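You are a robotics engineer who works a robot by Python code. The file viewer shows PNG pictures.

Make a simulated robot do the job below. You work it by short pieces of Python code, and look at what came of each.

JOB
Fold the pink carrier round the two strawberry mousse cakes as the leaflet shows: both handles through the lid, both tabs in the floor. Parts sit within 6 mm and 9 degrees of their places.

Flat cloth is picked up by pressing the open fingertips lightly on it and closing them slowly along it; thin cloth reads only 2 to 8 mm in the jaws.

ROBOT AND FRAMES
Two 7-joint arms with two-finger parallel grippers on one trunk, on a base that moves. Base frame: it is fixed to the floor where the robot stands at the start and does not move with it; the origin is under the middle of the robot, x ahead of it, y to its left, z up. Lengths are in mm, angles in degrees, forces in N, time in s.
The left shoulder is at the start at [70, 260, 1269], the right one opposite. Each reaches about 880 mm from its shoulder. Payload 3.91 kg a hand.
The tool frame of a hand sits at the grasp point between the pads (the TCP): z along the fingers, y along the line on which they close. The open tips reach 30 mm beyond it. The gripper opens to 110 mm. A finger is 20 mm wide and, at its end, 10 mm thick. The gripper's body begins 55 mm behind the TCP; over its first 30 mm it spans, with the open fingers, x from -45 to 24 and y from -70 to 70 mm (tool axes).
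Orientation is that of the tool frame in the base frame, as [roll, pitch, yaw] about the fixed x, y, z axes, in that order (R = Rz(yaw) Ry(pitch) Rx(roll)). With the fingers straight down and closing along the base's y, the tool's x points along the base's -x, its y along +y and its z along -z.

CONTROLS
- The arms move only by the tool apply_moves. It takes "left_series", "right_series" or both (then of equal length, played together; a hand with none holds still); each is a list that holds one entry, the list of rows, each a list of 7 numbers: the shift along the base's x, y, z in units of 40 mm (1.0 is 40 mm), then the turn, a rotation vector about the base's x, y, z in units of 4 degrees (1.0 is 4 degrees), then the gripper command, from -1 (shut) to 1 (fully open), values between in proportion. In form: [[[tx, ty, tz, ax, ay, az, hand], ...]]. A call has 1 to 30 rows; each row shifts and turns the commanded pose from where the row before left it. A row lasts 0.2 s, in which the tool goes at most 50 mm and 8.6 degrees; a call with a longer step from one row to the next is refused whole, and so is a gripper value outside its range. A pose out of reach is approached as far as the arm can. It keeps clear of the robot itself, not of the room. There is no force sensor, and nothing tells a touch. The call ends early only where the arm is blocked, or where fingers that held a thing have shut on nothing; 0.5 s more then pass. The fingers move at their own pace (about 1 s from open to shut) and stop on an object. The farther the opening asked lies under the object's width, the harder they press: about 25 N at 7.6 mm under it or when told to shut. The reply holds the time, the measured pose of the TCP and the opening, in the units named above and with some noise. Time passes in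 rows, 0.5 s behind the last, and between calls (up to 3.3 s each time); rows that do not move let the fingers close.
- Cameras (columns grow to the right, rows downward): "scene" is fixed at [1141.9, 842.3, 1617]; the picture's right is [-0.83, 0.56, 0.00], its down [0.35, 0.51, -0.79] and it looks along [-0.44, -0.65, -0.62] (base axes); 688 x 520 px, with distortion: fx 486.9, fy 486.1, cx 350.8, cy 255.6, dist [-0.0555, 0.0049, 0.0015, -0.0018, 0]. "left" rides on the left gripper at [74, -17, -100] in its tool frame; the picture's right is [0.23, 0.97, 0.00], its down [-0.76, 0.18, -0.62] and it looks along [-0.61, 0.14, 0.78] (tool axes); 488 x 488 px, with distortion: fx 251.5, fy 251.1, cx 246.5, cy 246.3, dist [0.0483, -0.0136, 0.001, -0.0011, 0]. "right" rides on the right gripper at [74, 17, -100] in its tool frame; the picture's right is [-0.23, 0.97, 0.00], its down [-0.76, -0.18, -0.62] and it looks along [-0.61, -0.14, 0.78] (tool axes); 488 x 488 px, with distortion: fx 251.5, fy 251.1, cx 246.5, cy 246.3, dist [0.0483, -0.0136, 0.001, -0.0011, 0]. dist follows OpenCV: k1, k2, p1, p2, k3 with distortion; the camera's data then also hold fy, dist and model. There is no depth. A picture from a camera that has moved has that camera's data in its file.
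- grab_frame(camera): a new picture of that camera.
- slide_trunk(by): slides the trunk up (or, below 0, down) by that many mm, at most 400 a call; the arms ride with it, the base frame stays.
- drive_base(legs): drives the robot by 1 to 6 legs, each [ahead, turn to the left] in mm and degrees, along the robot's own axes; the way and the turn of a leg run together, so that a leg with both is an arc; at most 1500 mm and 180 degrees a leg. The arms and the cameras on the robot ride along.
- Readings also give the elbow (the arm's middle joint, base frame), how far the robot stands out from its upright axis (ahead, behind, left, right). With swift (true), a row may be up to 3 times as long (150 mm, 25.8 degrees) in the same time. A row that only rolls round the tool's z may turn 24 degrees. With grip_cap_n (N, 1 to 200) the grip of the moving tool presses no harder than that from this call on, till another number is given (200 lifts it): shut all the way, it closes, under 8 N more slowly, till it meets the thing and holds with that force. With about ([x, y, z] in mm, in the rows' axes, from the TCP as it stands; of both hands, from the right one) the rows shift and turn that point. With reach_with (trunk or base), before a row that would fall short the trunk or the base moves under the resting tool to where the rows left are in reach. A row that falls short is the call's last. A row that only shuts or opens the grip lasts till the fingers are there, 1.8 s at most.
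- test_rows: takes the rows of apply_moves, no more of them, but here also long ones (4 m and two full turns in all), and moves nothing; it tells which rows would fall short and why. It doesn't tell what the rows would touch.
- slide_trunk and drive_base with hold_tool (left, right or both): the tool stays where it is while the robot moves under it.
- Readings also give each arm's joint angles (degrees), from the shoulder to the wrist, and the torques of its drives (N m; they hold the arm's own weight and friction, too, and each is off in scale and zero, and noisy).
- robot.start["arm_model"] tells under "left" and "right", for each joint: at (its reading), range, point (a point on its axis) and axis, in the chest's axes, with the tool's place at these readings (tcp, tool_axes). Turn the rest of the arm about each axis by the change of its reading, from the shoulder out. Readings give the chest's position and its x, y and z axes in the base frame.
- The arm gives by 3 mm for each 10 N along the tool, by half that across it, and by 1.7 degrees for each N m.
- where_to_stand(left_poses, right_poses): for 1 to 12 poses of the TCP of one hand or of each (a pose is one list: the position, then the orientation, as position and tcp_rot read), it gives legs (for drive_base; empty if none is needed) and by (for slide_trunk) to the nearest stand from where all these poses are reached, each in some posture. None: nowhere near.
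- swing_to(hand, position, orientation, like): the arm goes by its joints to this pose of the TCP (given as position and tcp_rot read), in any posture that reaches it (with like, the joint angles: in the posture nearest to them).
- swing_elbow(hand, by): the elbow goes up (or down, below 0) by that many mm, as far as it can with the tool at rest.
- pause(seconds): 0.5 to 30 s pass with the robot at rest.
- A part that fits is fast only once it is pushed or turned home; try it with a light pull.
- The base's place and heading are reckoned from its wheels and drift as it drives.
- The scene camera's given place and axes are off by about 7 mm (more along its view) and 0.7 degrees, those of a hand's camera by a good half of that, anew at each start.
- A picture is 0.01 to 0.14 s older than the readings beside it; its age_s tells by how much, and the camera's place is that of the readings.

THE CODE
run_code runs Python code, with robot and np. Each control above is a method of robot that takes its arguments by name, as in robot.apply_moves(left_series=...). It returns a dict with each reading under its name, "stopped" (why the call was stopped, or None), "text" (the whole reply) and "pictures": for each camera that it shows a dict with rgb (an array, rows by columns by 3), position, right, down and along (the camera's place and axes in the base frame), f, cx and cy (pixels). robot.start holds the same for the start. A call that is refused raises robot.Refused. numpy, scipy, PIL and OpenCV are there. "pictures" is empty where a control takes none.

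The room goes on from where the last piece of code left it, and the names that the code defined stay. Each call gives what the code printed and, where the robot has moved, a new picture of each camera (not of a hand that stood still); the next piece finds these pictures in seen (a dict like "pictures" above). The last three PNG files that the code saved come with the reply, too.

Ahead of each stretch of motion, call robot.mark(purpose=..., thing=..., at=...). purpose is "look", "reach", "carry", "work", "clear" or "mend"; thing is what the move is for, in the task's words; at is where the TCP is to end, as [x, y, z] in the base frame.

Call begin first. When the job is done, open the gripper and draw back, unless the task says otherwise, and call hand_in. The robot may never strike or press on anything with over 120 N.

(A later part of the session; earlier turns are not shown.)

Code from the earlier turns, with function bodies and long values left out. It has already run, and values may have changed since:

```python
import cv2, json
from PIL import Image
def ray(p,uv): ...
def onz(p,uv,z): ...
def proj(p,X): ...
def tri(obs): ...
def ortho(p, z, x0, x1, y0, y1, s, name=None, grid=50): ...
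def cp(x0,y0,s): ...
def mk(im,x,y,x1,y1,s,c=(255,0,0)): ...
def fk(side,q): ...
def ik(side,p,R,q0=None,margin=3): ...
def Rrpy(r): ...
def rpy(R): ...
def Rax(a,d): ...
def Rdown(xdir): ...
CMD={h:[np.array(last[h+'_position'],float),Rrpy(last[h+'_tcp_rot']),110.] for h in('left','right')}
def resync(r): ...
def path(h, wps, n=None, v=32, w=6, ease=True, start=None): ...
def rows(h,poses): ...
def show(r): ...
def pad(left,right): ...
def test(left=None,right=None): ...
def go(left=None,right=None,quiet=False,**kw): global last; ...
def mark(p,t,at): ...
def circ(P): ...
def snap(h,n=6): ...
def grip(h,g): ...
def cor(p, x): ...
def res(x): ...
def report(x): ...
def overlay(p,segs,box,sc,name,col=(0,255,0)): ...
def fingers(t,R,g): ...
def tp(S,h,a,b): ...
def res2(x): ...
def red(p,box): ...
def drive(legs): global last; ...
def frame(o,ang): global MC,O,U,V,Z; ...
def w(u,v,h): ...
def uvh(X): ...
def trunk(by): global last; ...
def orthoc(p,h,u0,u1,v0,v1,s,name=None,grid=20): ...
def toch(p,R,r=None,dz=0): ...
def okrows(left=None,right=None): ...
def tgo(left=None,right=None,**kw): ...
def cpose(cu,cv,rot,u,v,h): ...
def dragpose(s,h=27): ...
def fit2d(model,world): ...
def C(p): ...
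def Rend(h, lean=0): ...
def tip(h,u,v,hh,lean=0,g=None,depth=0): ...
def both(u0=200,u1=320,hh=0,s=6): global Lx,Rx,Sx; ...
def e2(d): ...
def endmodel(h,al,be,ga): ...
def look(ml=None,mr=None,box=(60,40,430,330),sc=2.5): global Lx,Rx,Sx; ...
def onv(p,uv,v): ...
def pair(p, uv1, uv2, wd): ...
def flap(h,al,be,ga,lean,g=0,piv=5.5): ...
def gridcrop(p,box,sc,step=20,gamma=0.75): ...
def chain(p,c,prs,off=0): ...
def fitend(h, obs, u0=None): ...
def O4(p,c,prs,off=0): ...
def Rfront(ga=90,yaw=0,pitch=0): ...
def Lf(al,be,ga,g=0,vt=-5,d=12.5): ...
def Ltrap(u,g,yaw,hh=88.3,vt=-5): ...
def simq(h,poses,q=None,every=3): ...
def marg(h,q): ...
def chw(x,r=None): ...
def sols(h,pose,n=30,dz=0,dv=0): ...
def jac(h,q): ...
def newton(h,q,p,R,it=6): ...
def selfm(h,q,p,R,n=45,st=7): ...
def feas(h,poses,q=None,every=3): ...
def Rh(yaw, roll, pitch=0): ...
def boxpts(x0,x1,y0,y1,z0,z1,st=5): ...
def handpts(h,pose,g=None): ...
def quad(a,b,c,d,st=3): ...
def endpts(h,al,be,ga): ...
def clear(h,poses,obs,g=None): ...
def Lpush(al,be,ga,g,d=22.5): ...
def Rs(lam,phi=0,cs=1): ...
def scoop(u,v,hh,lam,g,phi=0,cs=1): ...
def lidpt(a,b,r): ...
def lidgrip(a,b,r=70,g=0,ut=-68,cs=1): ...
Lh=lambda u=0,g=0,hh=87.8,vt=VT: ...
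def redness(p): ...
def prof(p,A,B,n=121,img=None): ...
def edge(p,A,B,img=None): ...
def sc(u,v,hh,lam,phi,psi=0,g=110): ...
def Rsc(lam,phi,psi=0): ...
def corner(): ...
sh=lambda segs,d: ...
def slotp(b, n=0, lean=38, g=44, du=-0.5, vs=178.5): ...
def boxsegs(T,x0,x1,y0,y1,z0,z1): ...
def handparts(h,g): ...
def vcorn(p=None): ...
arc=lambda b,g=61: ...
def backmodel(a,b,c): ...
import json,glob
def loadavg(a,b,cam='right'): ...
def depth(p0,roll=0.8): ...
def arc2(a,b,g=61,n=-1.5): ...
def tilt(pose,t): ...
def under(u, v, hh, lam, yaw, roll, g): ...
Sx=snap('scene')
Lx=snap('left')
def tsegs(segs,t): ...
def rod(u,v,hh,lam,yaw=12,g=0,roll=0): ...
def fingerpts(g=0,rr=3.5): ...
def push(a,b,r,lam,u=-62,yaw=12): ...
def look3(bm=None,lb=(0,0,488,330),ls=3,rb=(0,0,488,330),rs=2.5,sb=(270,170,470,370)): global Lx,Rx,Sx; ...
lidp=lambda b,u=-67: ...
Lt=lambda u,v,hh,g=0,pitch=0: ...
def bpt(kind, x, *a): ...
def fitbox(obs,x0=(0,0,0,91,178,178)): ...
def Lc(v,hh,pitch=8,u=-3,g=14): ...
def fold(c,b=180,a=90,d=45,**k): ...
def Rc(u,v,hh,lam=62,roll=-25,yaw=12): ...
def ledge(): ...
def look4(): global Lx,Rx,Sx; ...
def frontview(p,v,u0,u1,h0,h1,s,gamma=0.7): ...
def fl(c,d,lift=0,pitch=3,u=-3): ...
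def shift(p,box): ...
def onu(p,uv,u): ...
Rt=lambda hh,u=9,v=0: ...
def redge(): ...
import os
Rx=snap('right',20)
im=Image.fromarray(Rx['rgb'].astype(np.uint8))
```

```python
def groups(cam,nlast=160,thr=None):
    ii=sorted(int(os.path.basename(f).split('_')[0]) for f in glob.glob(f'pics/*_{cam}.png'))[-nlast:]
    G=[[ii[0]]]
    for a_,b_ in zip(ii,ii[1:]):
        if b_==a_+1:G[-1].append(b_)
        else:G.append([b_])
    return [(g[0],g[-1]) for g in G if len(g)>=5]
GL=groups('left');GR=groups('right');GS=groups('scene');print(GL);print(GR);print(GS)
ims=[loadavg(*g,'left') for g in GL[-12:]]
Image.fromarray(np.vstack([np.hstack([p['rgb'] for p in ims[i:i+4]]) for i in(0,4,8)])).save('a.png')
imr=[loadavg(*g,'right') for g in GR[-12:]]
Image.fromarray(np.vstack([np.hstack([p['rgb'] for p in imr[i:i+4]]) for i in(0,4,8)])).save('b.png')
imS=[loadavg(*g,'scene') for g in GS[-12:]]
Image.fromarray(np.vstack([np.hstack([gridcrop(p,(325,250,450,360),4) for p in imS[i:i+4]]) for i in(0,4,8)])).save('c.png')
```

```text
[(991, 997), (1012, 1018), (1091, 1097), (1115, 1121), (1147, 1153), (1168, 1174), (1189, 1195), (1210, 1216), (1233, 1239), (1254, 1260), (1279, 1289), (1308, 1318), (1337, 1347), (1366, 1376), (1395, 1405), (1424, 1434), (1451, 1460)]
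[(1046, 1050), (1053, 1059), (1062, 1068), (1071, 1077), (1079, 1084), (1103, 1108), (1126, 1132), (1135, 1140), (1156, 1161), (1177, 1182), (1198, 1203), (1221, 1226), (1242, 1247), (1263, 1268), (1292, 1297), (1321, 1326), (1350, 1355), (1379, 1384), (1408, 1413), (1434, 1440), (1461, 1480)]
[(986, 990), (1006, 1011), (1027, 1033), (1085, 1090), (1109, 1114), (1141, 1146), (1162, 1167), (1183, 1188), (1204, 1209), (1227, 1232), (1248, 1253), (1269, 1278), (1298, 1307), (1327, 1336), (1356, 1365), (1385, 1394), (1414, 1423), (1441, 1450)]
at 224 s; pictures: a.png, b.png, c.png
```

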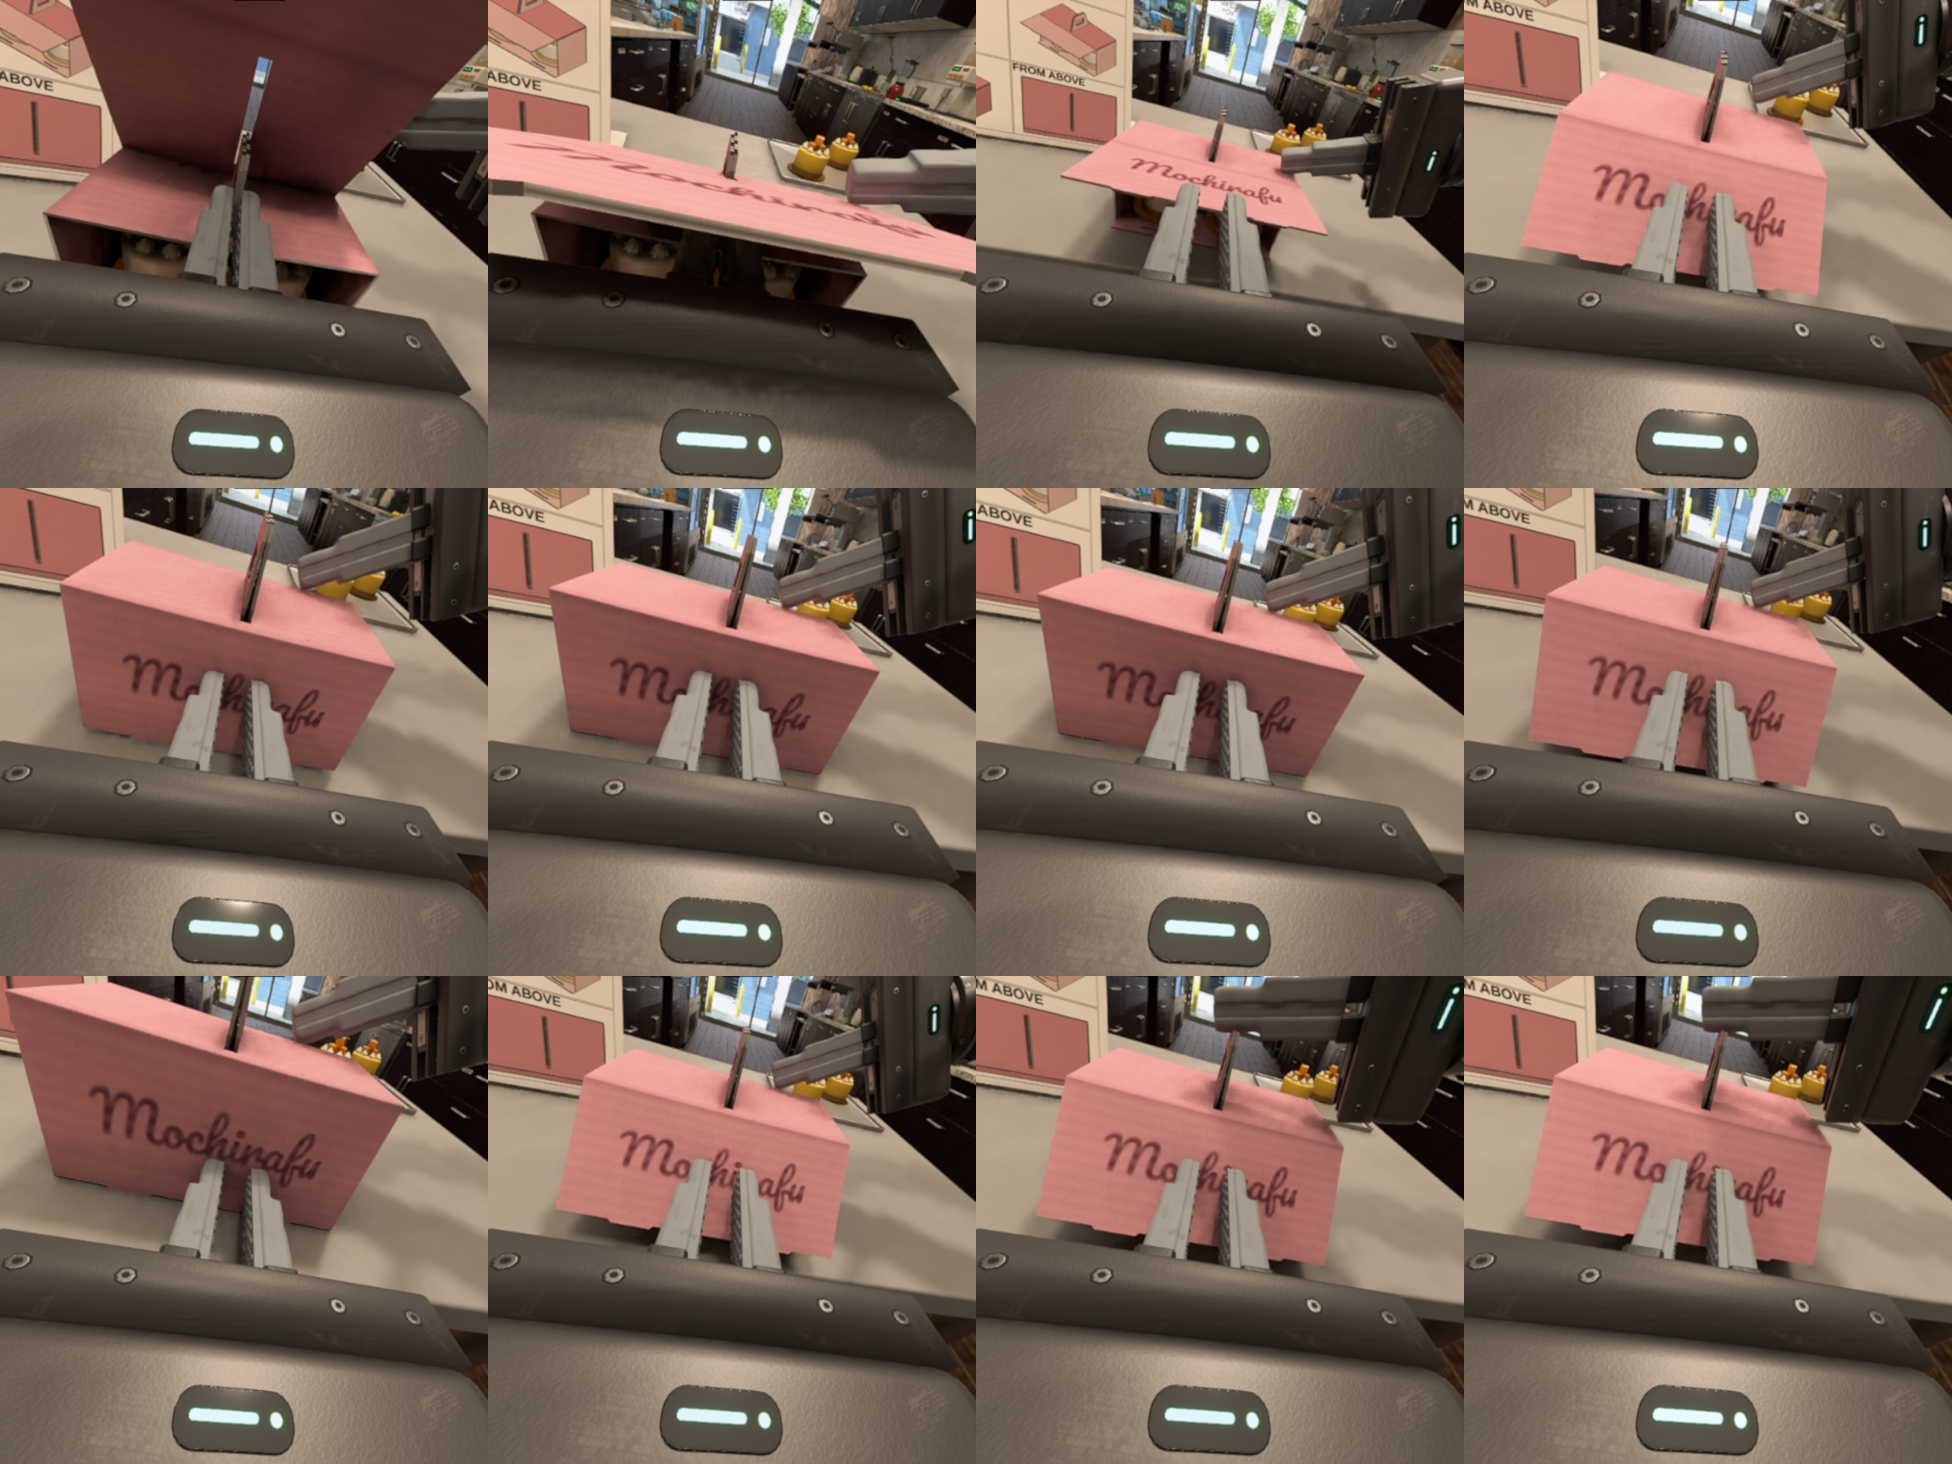

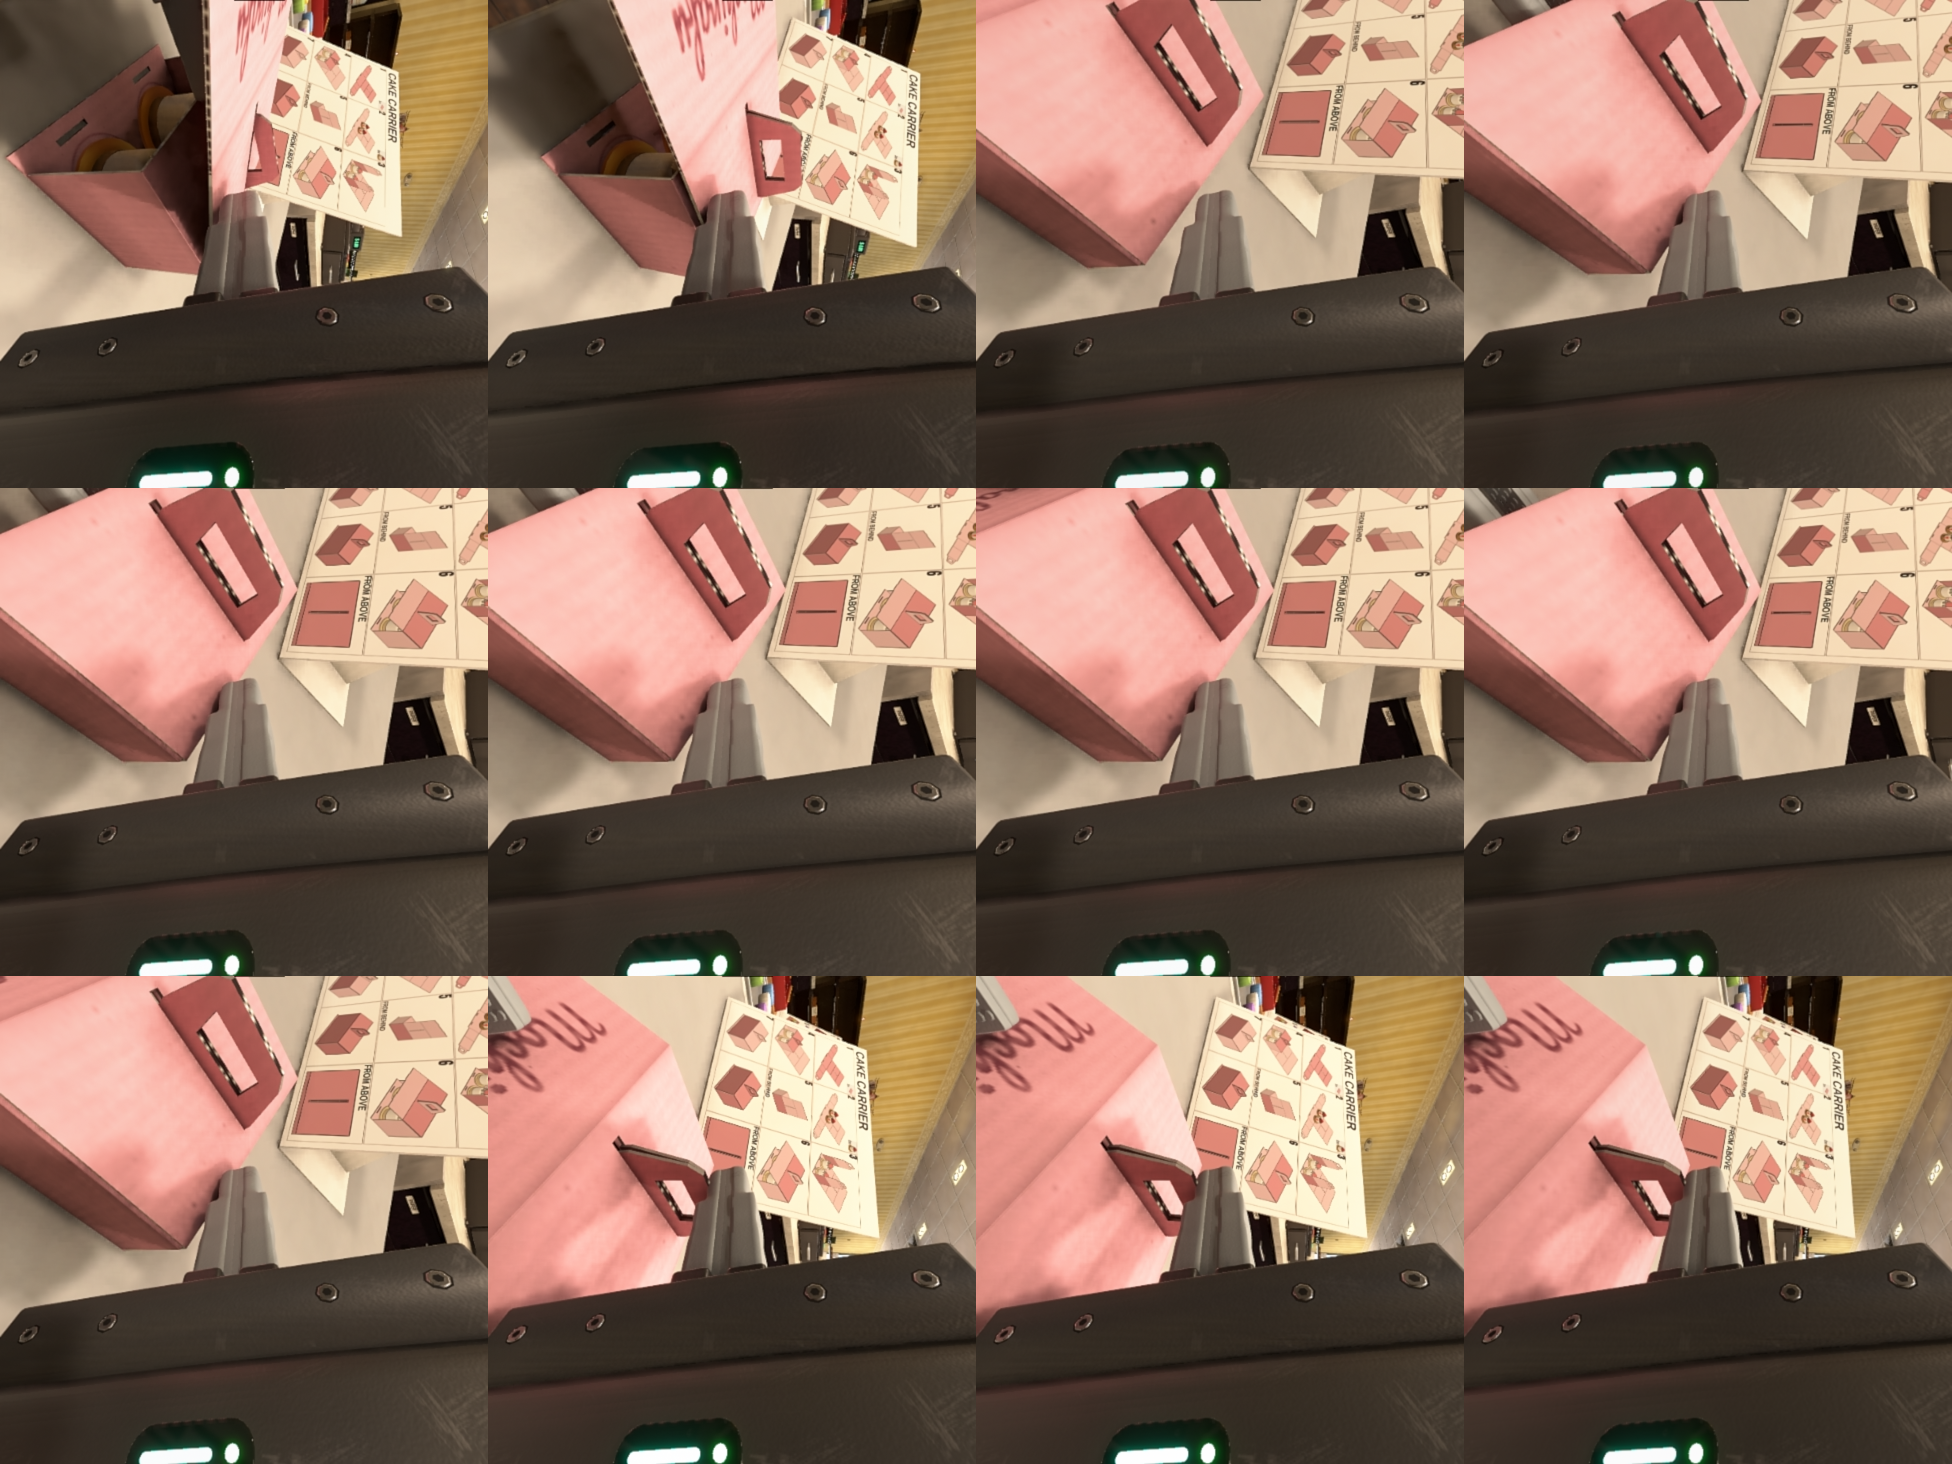

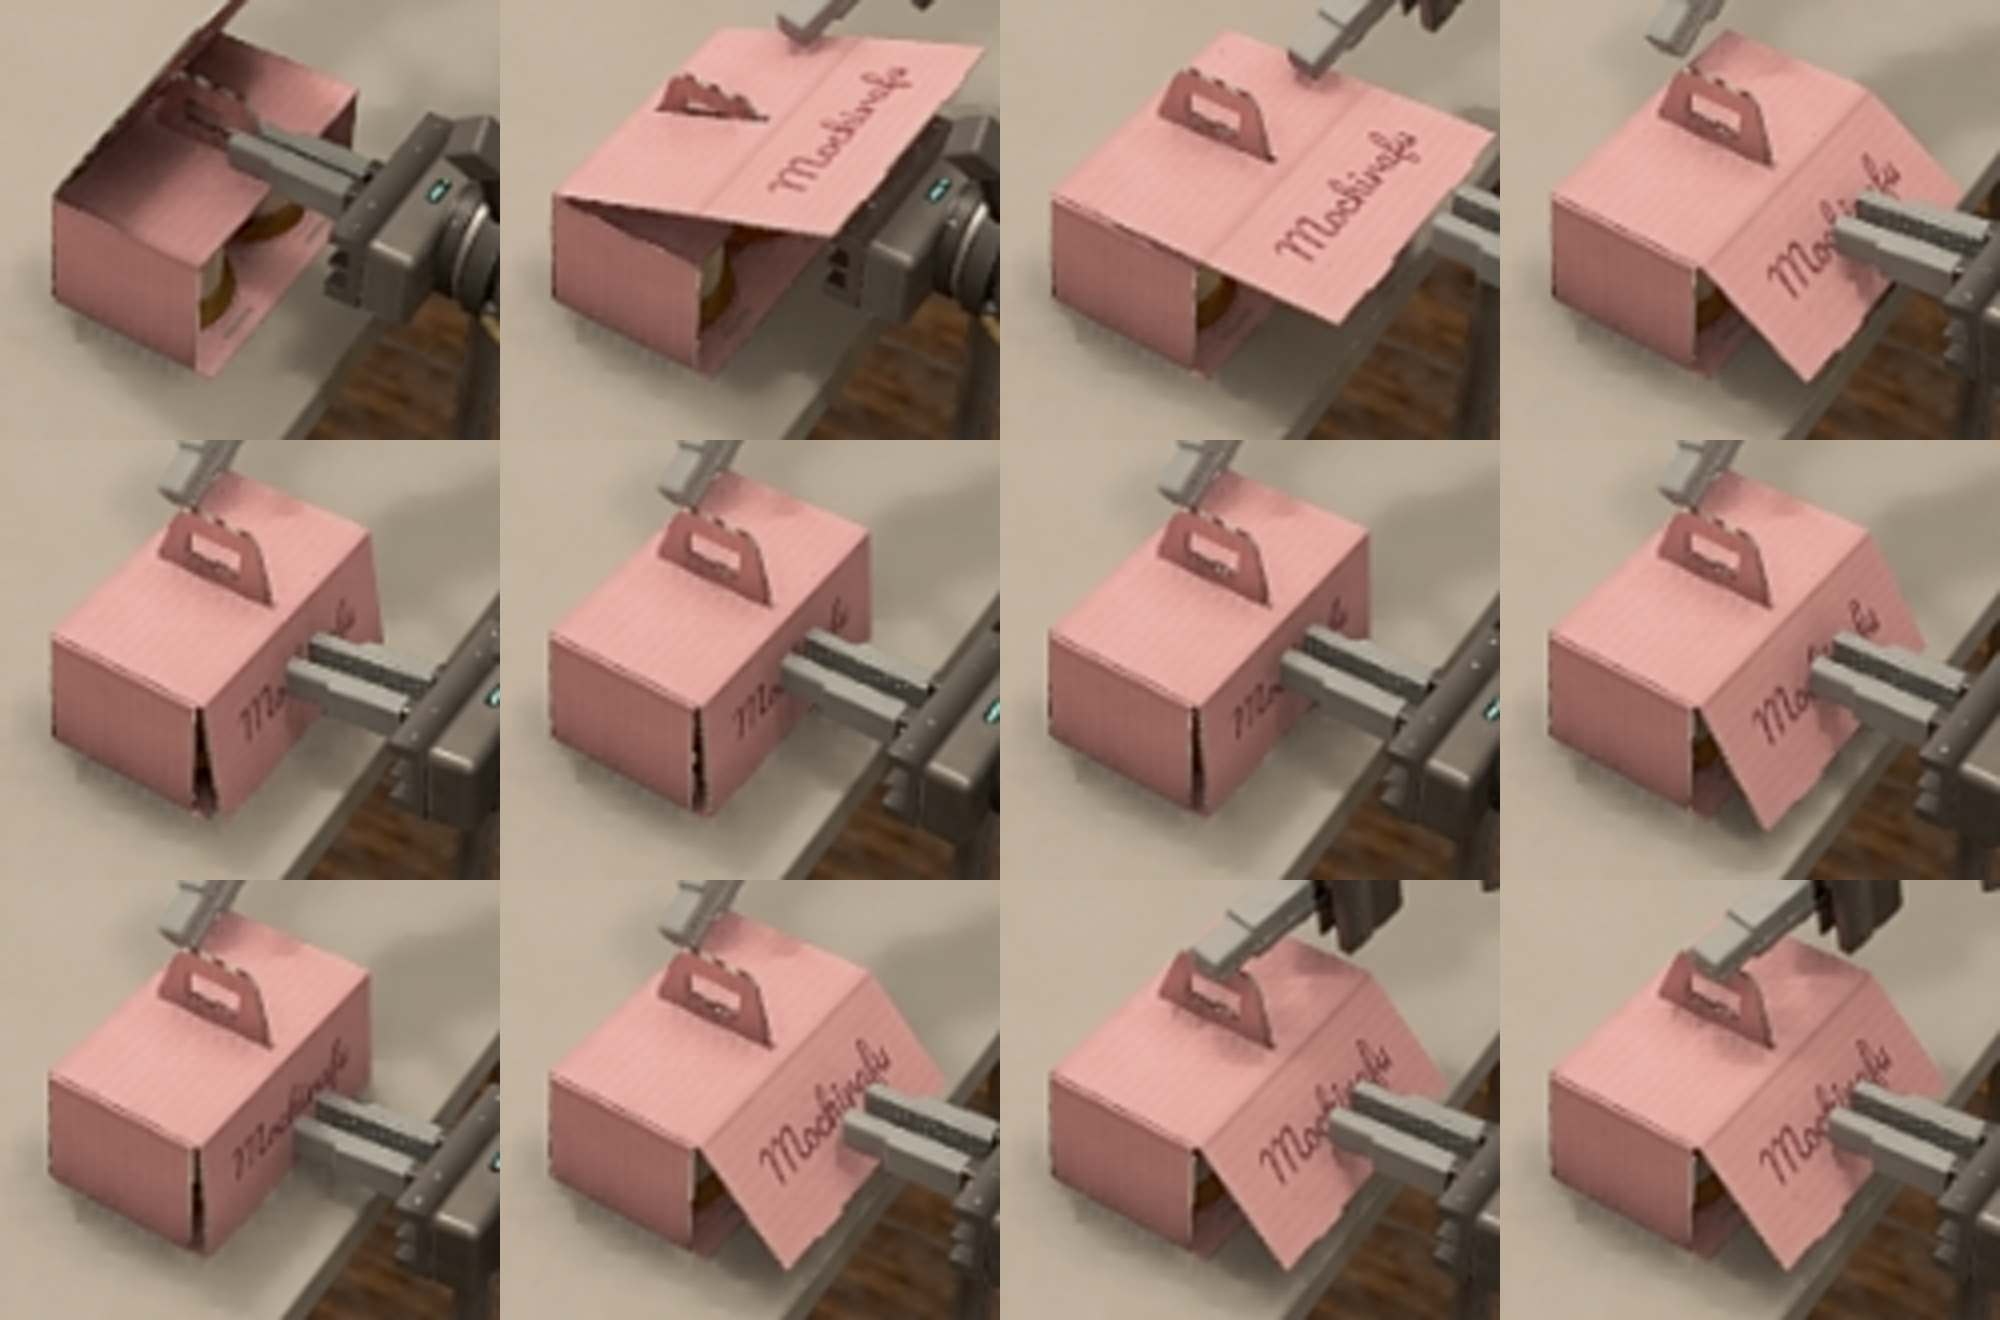

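```python
Image.fromarray(np.vstack([gridcrop(ims[8],(40,180,200,235),10),gridcrop(ims[8],(230,215,390,270),10),gridcrop(ims[5],(60,225,220,280),10)])).save('a.png')
def sh(a_,b_,box,ch=0):
    x0,y0,x1,y1=box;W=np.float32([[1,0,x0],[0,1,y0]])
    try:cv2.findTransformECC(a_['rgb'][y0:y1,x0:x1,ch].astype(np.float32),b_['rgb'][...,ch].astype(np.float32),W,cv2.MOTION_TRANSLATION,(3,200,1e-6),None,1)
    except Exception as e:return None
    return (W[:,2]-[x0,y0]).round(2).tolist()
Sa=[loadavg(*g,'scene') for g in GS[-14:]]
for i,p in enumerate(Sa):
    print(GS[-14:][i],[sh(Sa[-1],p,b_) for b_ in[(332,292,346,304),(332,318,346,330),(366,311,380,324),(362,274,372,285),(386,284,398,297),(364,336,380,348)]])
La=[loadavg(*g,'left') for g in GL[-4:]]
for p in La:print([sh(La[-1],p,b_) for b_ in[(80,90,102,112),(355,160,378,182),(52,228,74,250),(338,278,360,298),(232,122,254,142),(134,62,156,84)]])
Image.fromarray(np.vstack([np.hstack([gridcrop(p,(330,285,395,350),9) for p in Sa[i:i+3]]) for i in(4,7,10)])).save('b.png')
```

```text
(1109, 1114) [None, [5.64, 6.39], [-0.92, -2.79], [3.7, -0.41], [1.27, 2.08], None]
(1141, 1146) [[0.82, 19.26], [0.01, 0.35], [-7.11, -4.95], [-0.33, 0.47], [-4.15, 1.16], None]
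(1162, 1167) [None, [0.22, 0.22], [-5.88, -3.77], [0.58, -0.04], None, None]
(1183, 1188) [[1.73, -1.7], [0.0, 0.18], None, [0.21, -2.67], None, [1.45, -0.2]]
(1204, 1209) [[0.34, 0.24], [0.08, 0.28], [1.29, -2.12], [-0.16, -0.59], [-0.41, -1.65], [0.67, -0.27]]
(1227, 1232) [[0.34, 0.29], [0.12, 0.03], [0.84, -0.32], [-0.03, -0.33], [-0.35, -0.52], [0.56, -0.19]]
(1248, 1253) [[0.33, 0.33], [0.11, 0.01], [-0.05, -0.18], [-0.05, -0.3], [-0.62, -0.78], [-0.35, 0.43]]
(1269, 1278) [[-0.04, 0.11], [-0.05, 0.07], [-0.68, -0.32], [-0.15, -0.4], [-0.82, -0.84], [-0.62, 0.87]]
(1298, 1307) [[-0.19, -0.19], [-0.4, -0.24], [-0.97, -0.48], [-0.34, -0.58], [-1.19, -0.99], [-2.54, 0.15]]
(1327, 1336) [[-0.19, -0.05], [-0.41, -0.18], [-0.31, 0.01], [-0.2, -0.45], [-0.8, -0.53], [-0.17, -0.25]]
(1356, 1365) [[-0.25, 0.04], [-0.39, -0.19], [-0.75, -0.28], [-0.2, -0.36], [-0.94, -0.69], [-2.34, 0.38]]
(1385, 1394) [[-0.01, 0.18], [-0.2, 0.13], [0.04, -0.01], [-0.17, -0.32], [-0.59, -0.39], [-0.14, -0.2]]
(1414, 1423) [[0.0, 0.01], [-0.0, -0.01], [0.0, -0.0], [0.0, -0.0], [-0.01, -0.0], [0.02, -0.0]]
(1441, 1450) [[0.0, 0.0], [0.0, 0.0], [0.0, 0.0], [0.0, 0.0], [0.0, 0.0], [0.0, 0.0]]
[None, [10.27, 4.37], None, None, None, [1.55, 0.27]]
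[[5.79, 0.07], None, [7.37, -6.69], [-7.62, -5.28], [-1.37, -1.43], [3.44, 0.83]]
[[0.01, -0.0], [0.01, 0.02], [-0.02, -0.01], [0.0, -0.01], [0.0, 0.0], [0.09, 0.02]]
[[0.0, 0.0], [0.0, 0.0], [0.0, 0.0], [0.0, 0.0], [0.0, 0.0], [0.0, 0.0]]
at 224 s; pictures: a.png, b.png
```

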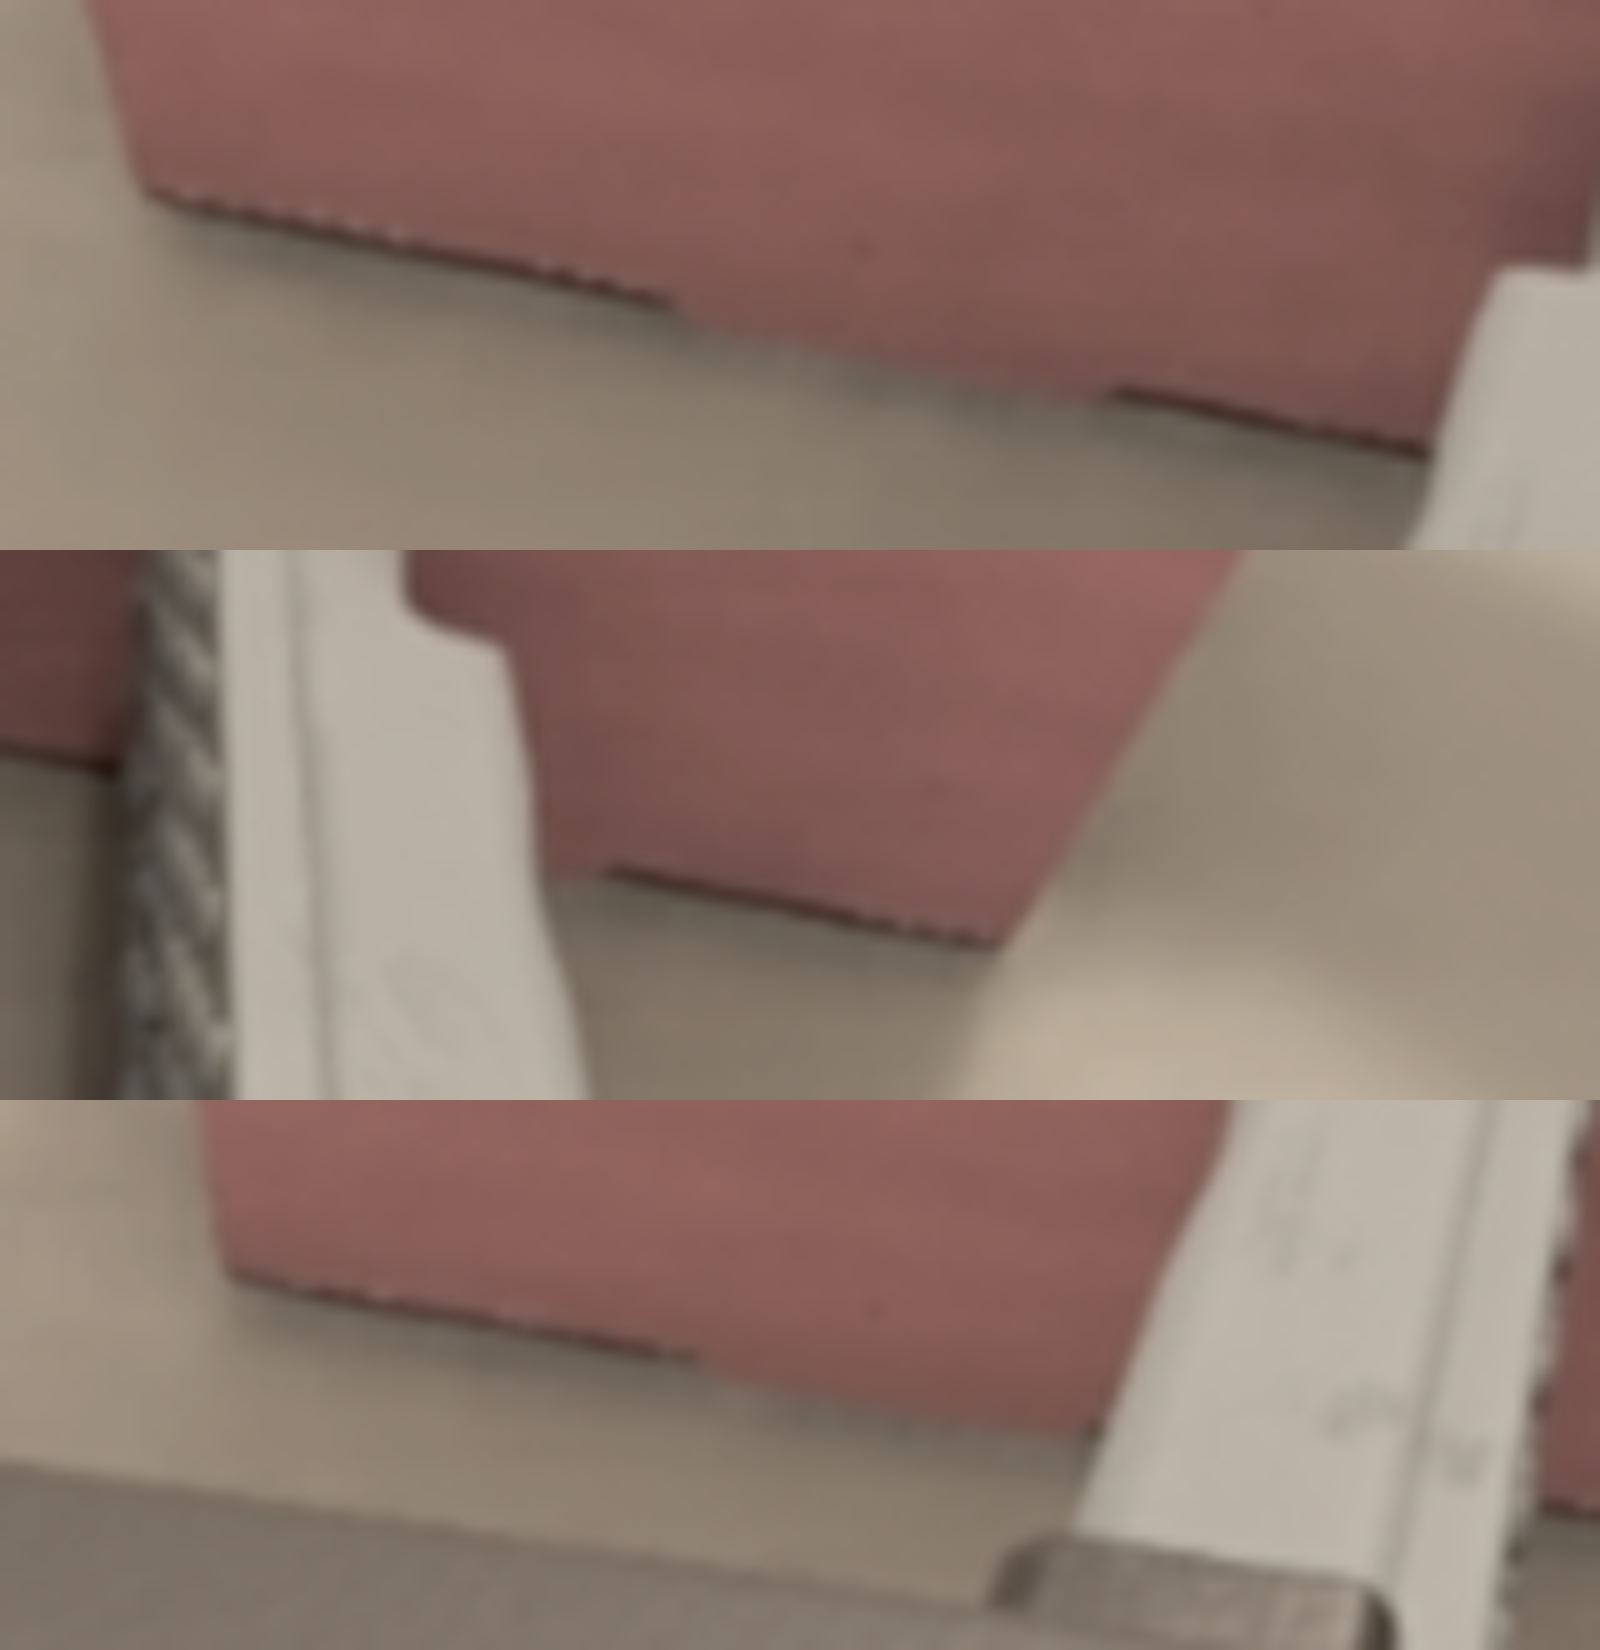

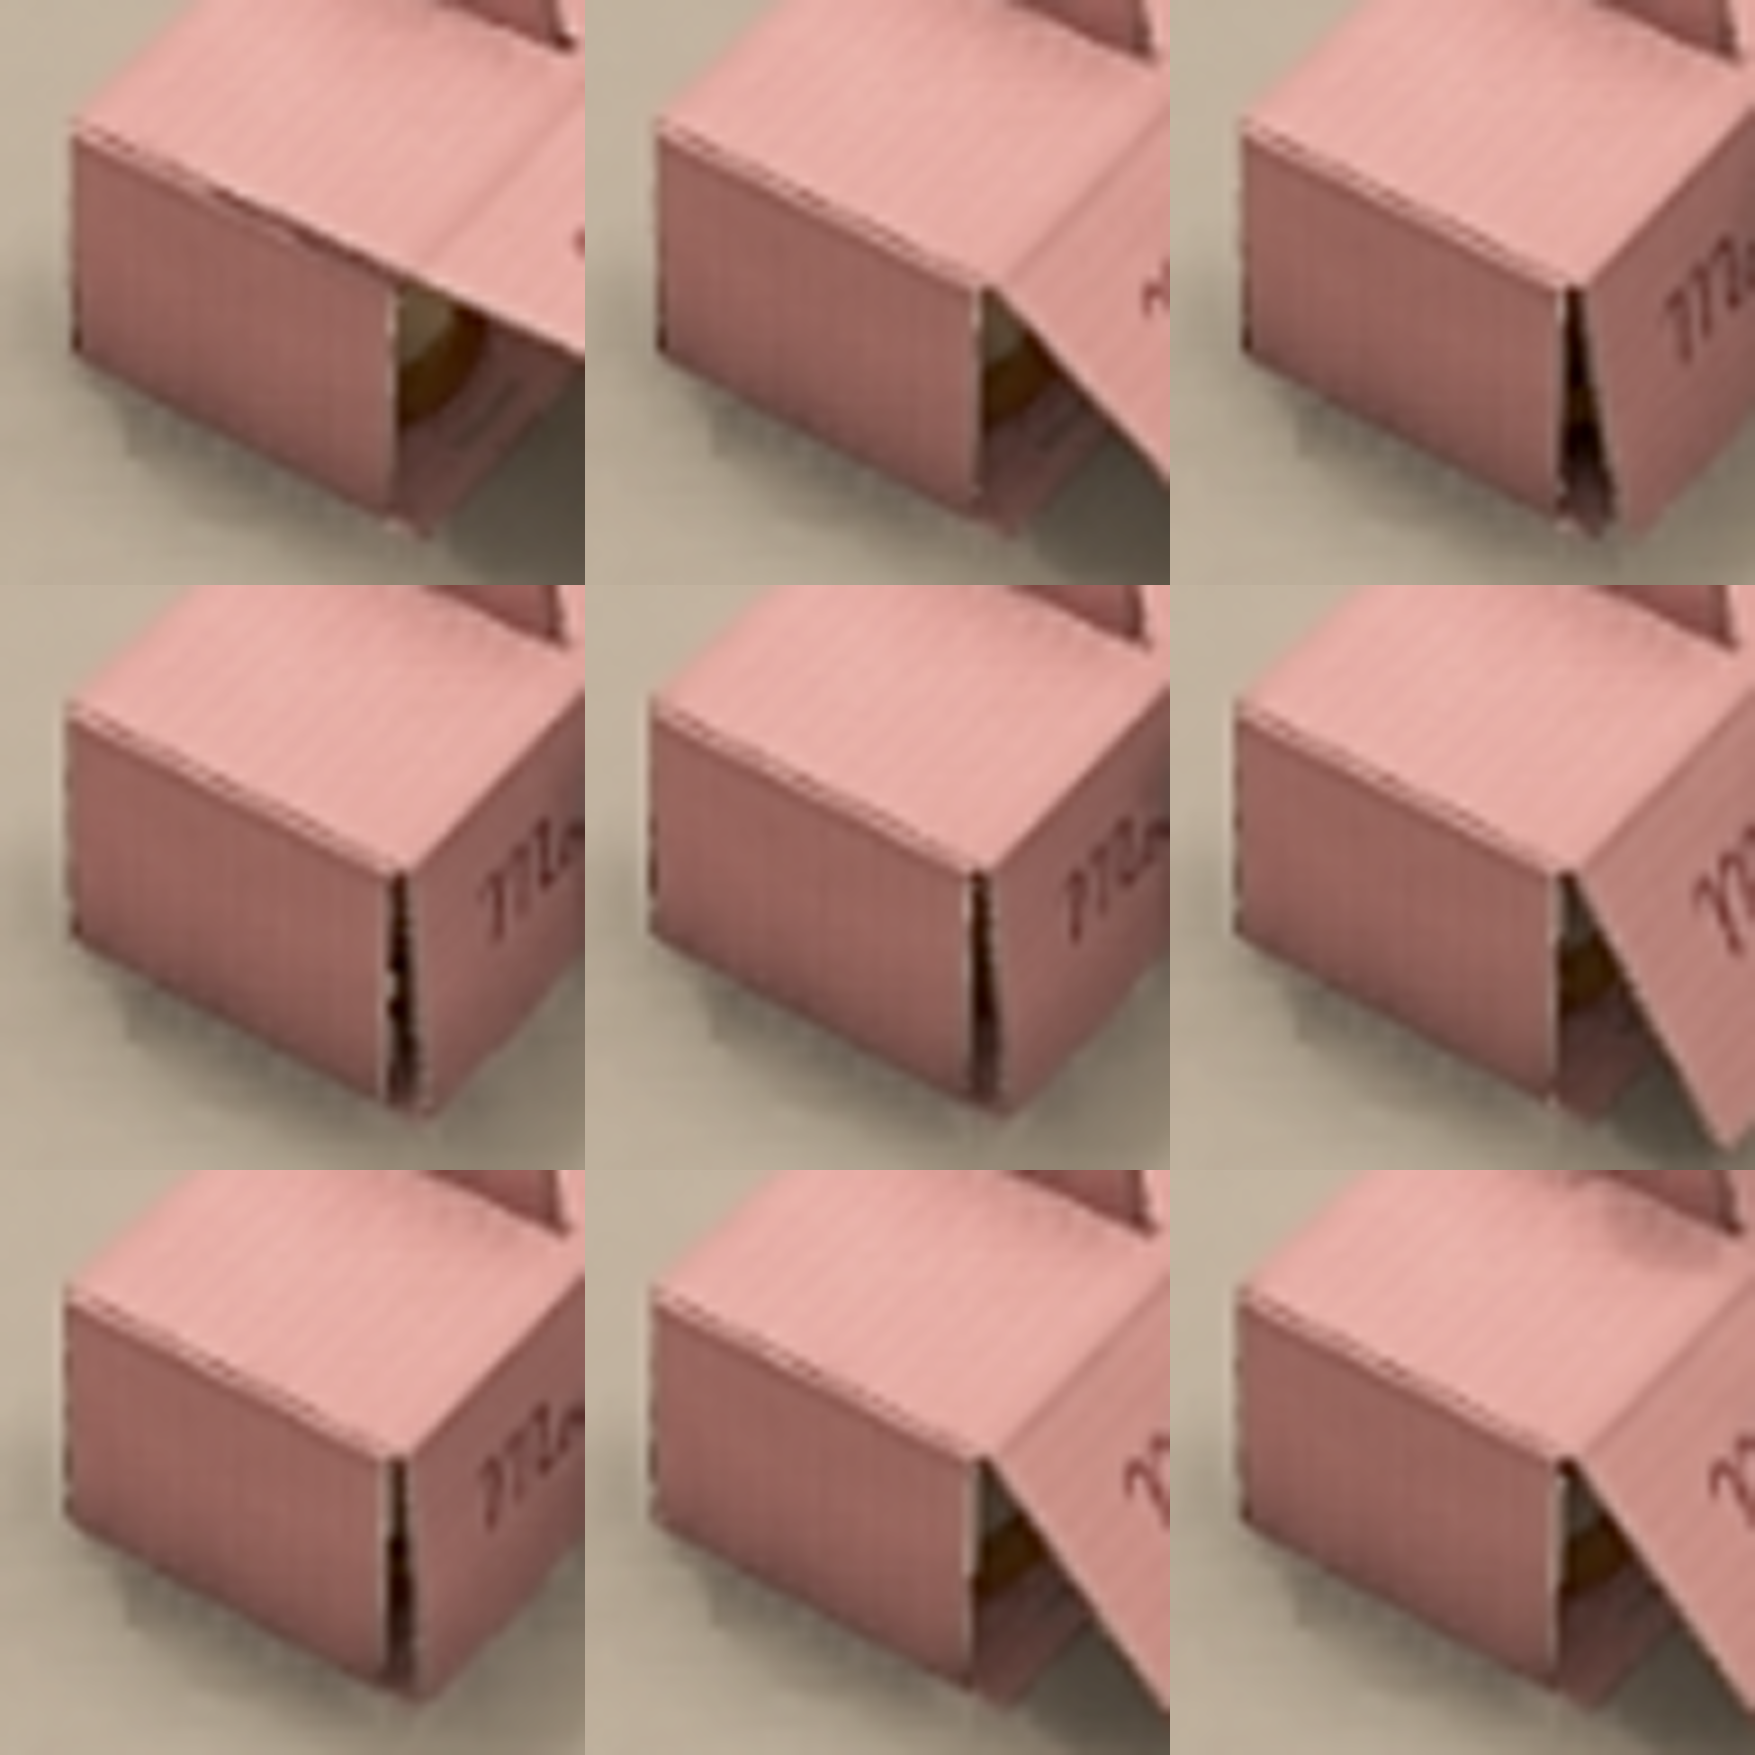

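```python
def sideview(p,u,v0,v1,h0,h1,s,gamma=0.7):
    hs=h1-np.arange(int((h1-h0)*s))/s;vs=v1-np.arange(int((v1-v0)*s))/s
    HH,VV=np.meshgrid(hs,vs,indexing='ij');X=O+u*U+VV.reshape(-1,1)*V+HH.reshape(-1,1)*Z
    uv=proj(C(p),X).reshape(*VV.shape,2).astype(np.float32)
    return (255*(cv2.remap(p['rgb'],uv[...,0],uv[...,1],cv2.INTER_CUBIC)/255.)**gamma).astype(np.uint8)
Image.fromarray(sideview(Rx,-3,-50,50,68,125,15)).save('a.png')
Image.fromarray(np.hstack([gridcrop(imr[7],(140,0,300,170),6),gridcrop(imr[1],(220,80,340,250),6)])).save('b.png')
GR=groups('right',400);print(GR)
imr2=[loadavg(*g,'right') for g in GR[-32:-12]]
Image.fromarray(np.vstack([np.hstack([p['rgb'][:330] for p in imr2[i:i+4]]) for i in(0,4,8,12,16)])).save('c.png')
```

```text
[(432, 437), (447, 452), (462, 467), (470, 475), (485, 490), (500, 505), (517, 522), (543, 548), (564, 569), (585, 590), (605, 610), (626, 631), (647, 652), (668, 673), (688, 693), (715, 721), (731, 736), (760, 765), (781, 786), (802, 807), (823, 828), (844, 849), (865, 870), (889, 894), (908, 914), (917, 922), (940, 945), (961, 967), (970, 976), (979, 984), (1000, 1005), (1021, 1026), (1036, 1041), (1044, 1050), (1053, 1059), (1062, 1068), (1071, 1077), (1079, 1084), (1103, 1108), (1126, 1132), (1135, 1140), (1156, 1161), (1177, 1182), (1198, 1203), (1221, 1226), (1242, 1247), (1263, 1268), (1292, 1297), (1321, 1326), (1350, 1355), (1379, 1384), (1408, 1413), (1434, 1440), (1461, 1480)]
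at 224 s; pictures: a.png, b.png, c.png
```

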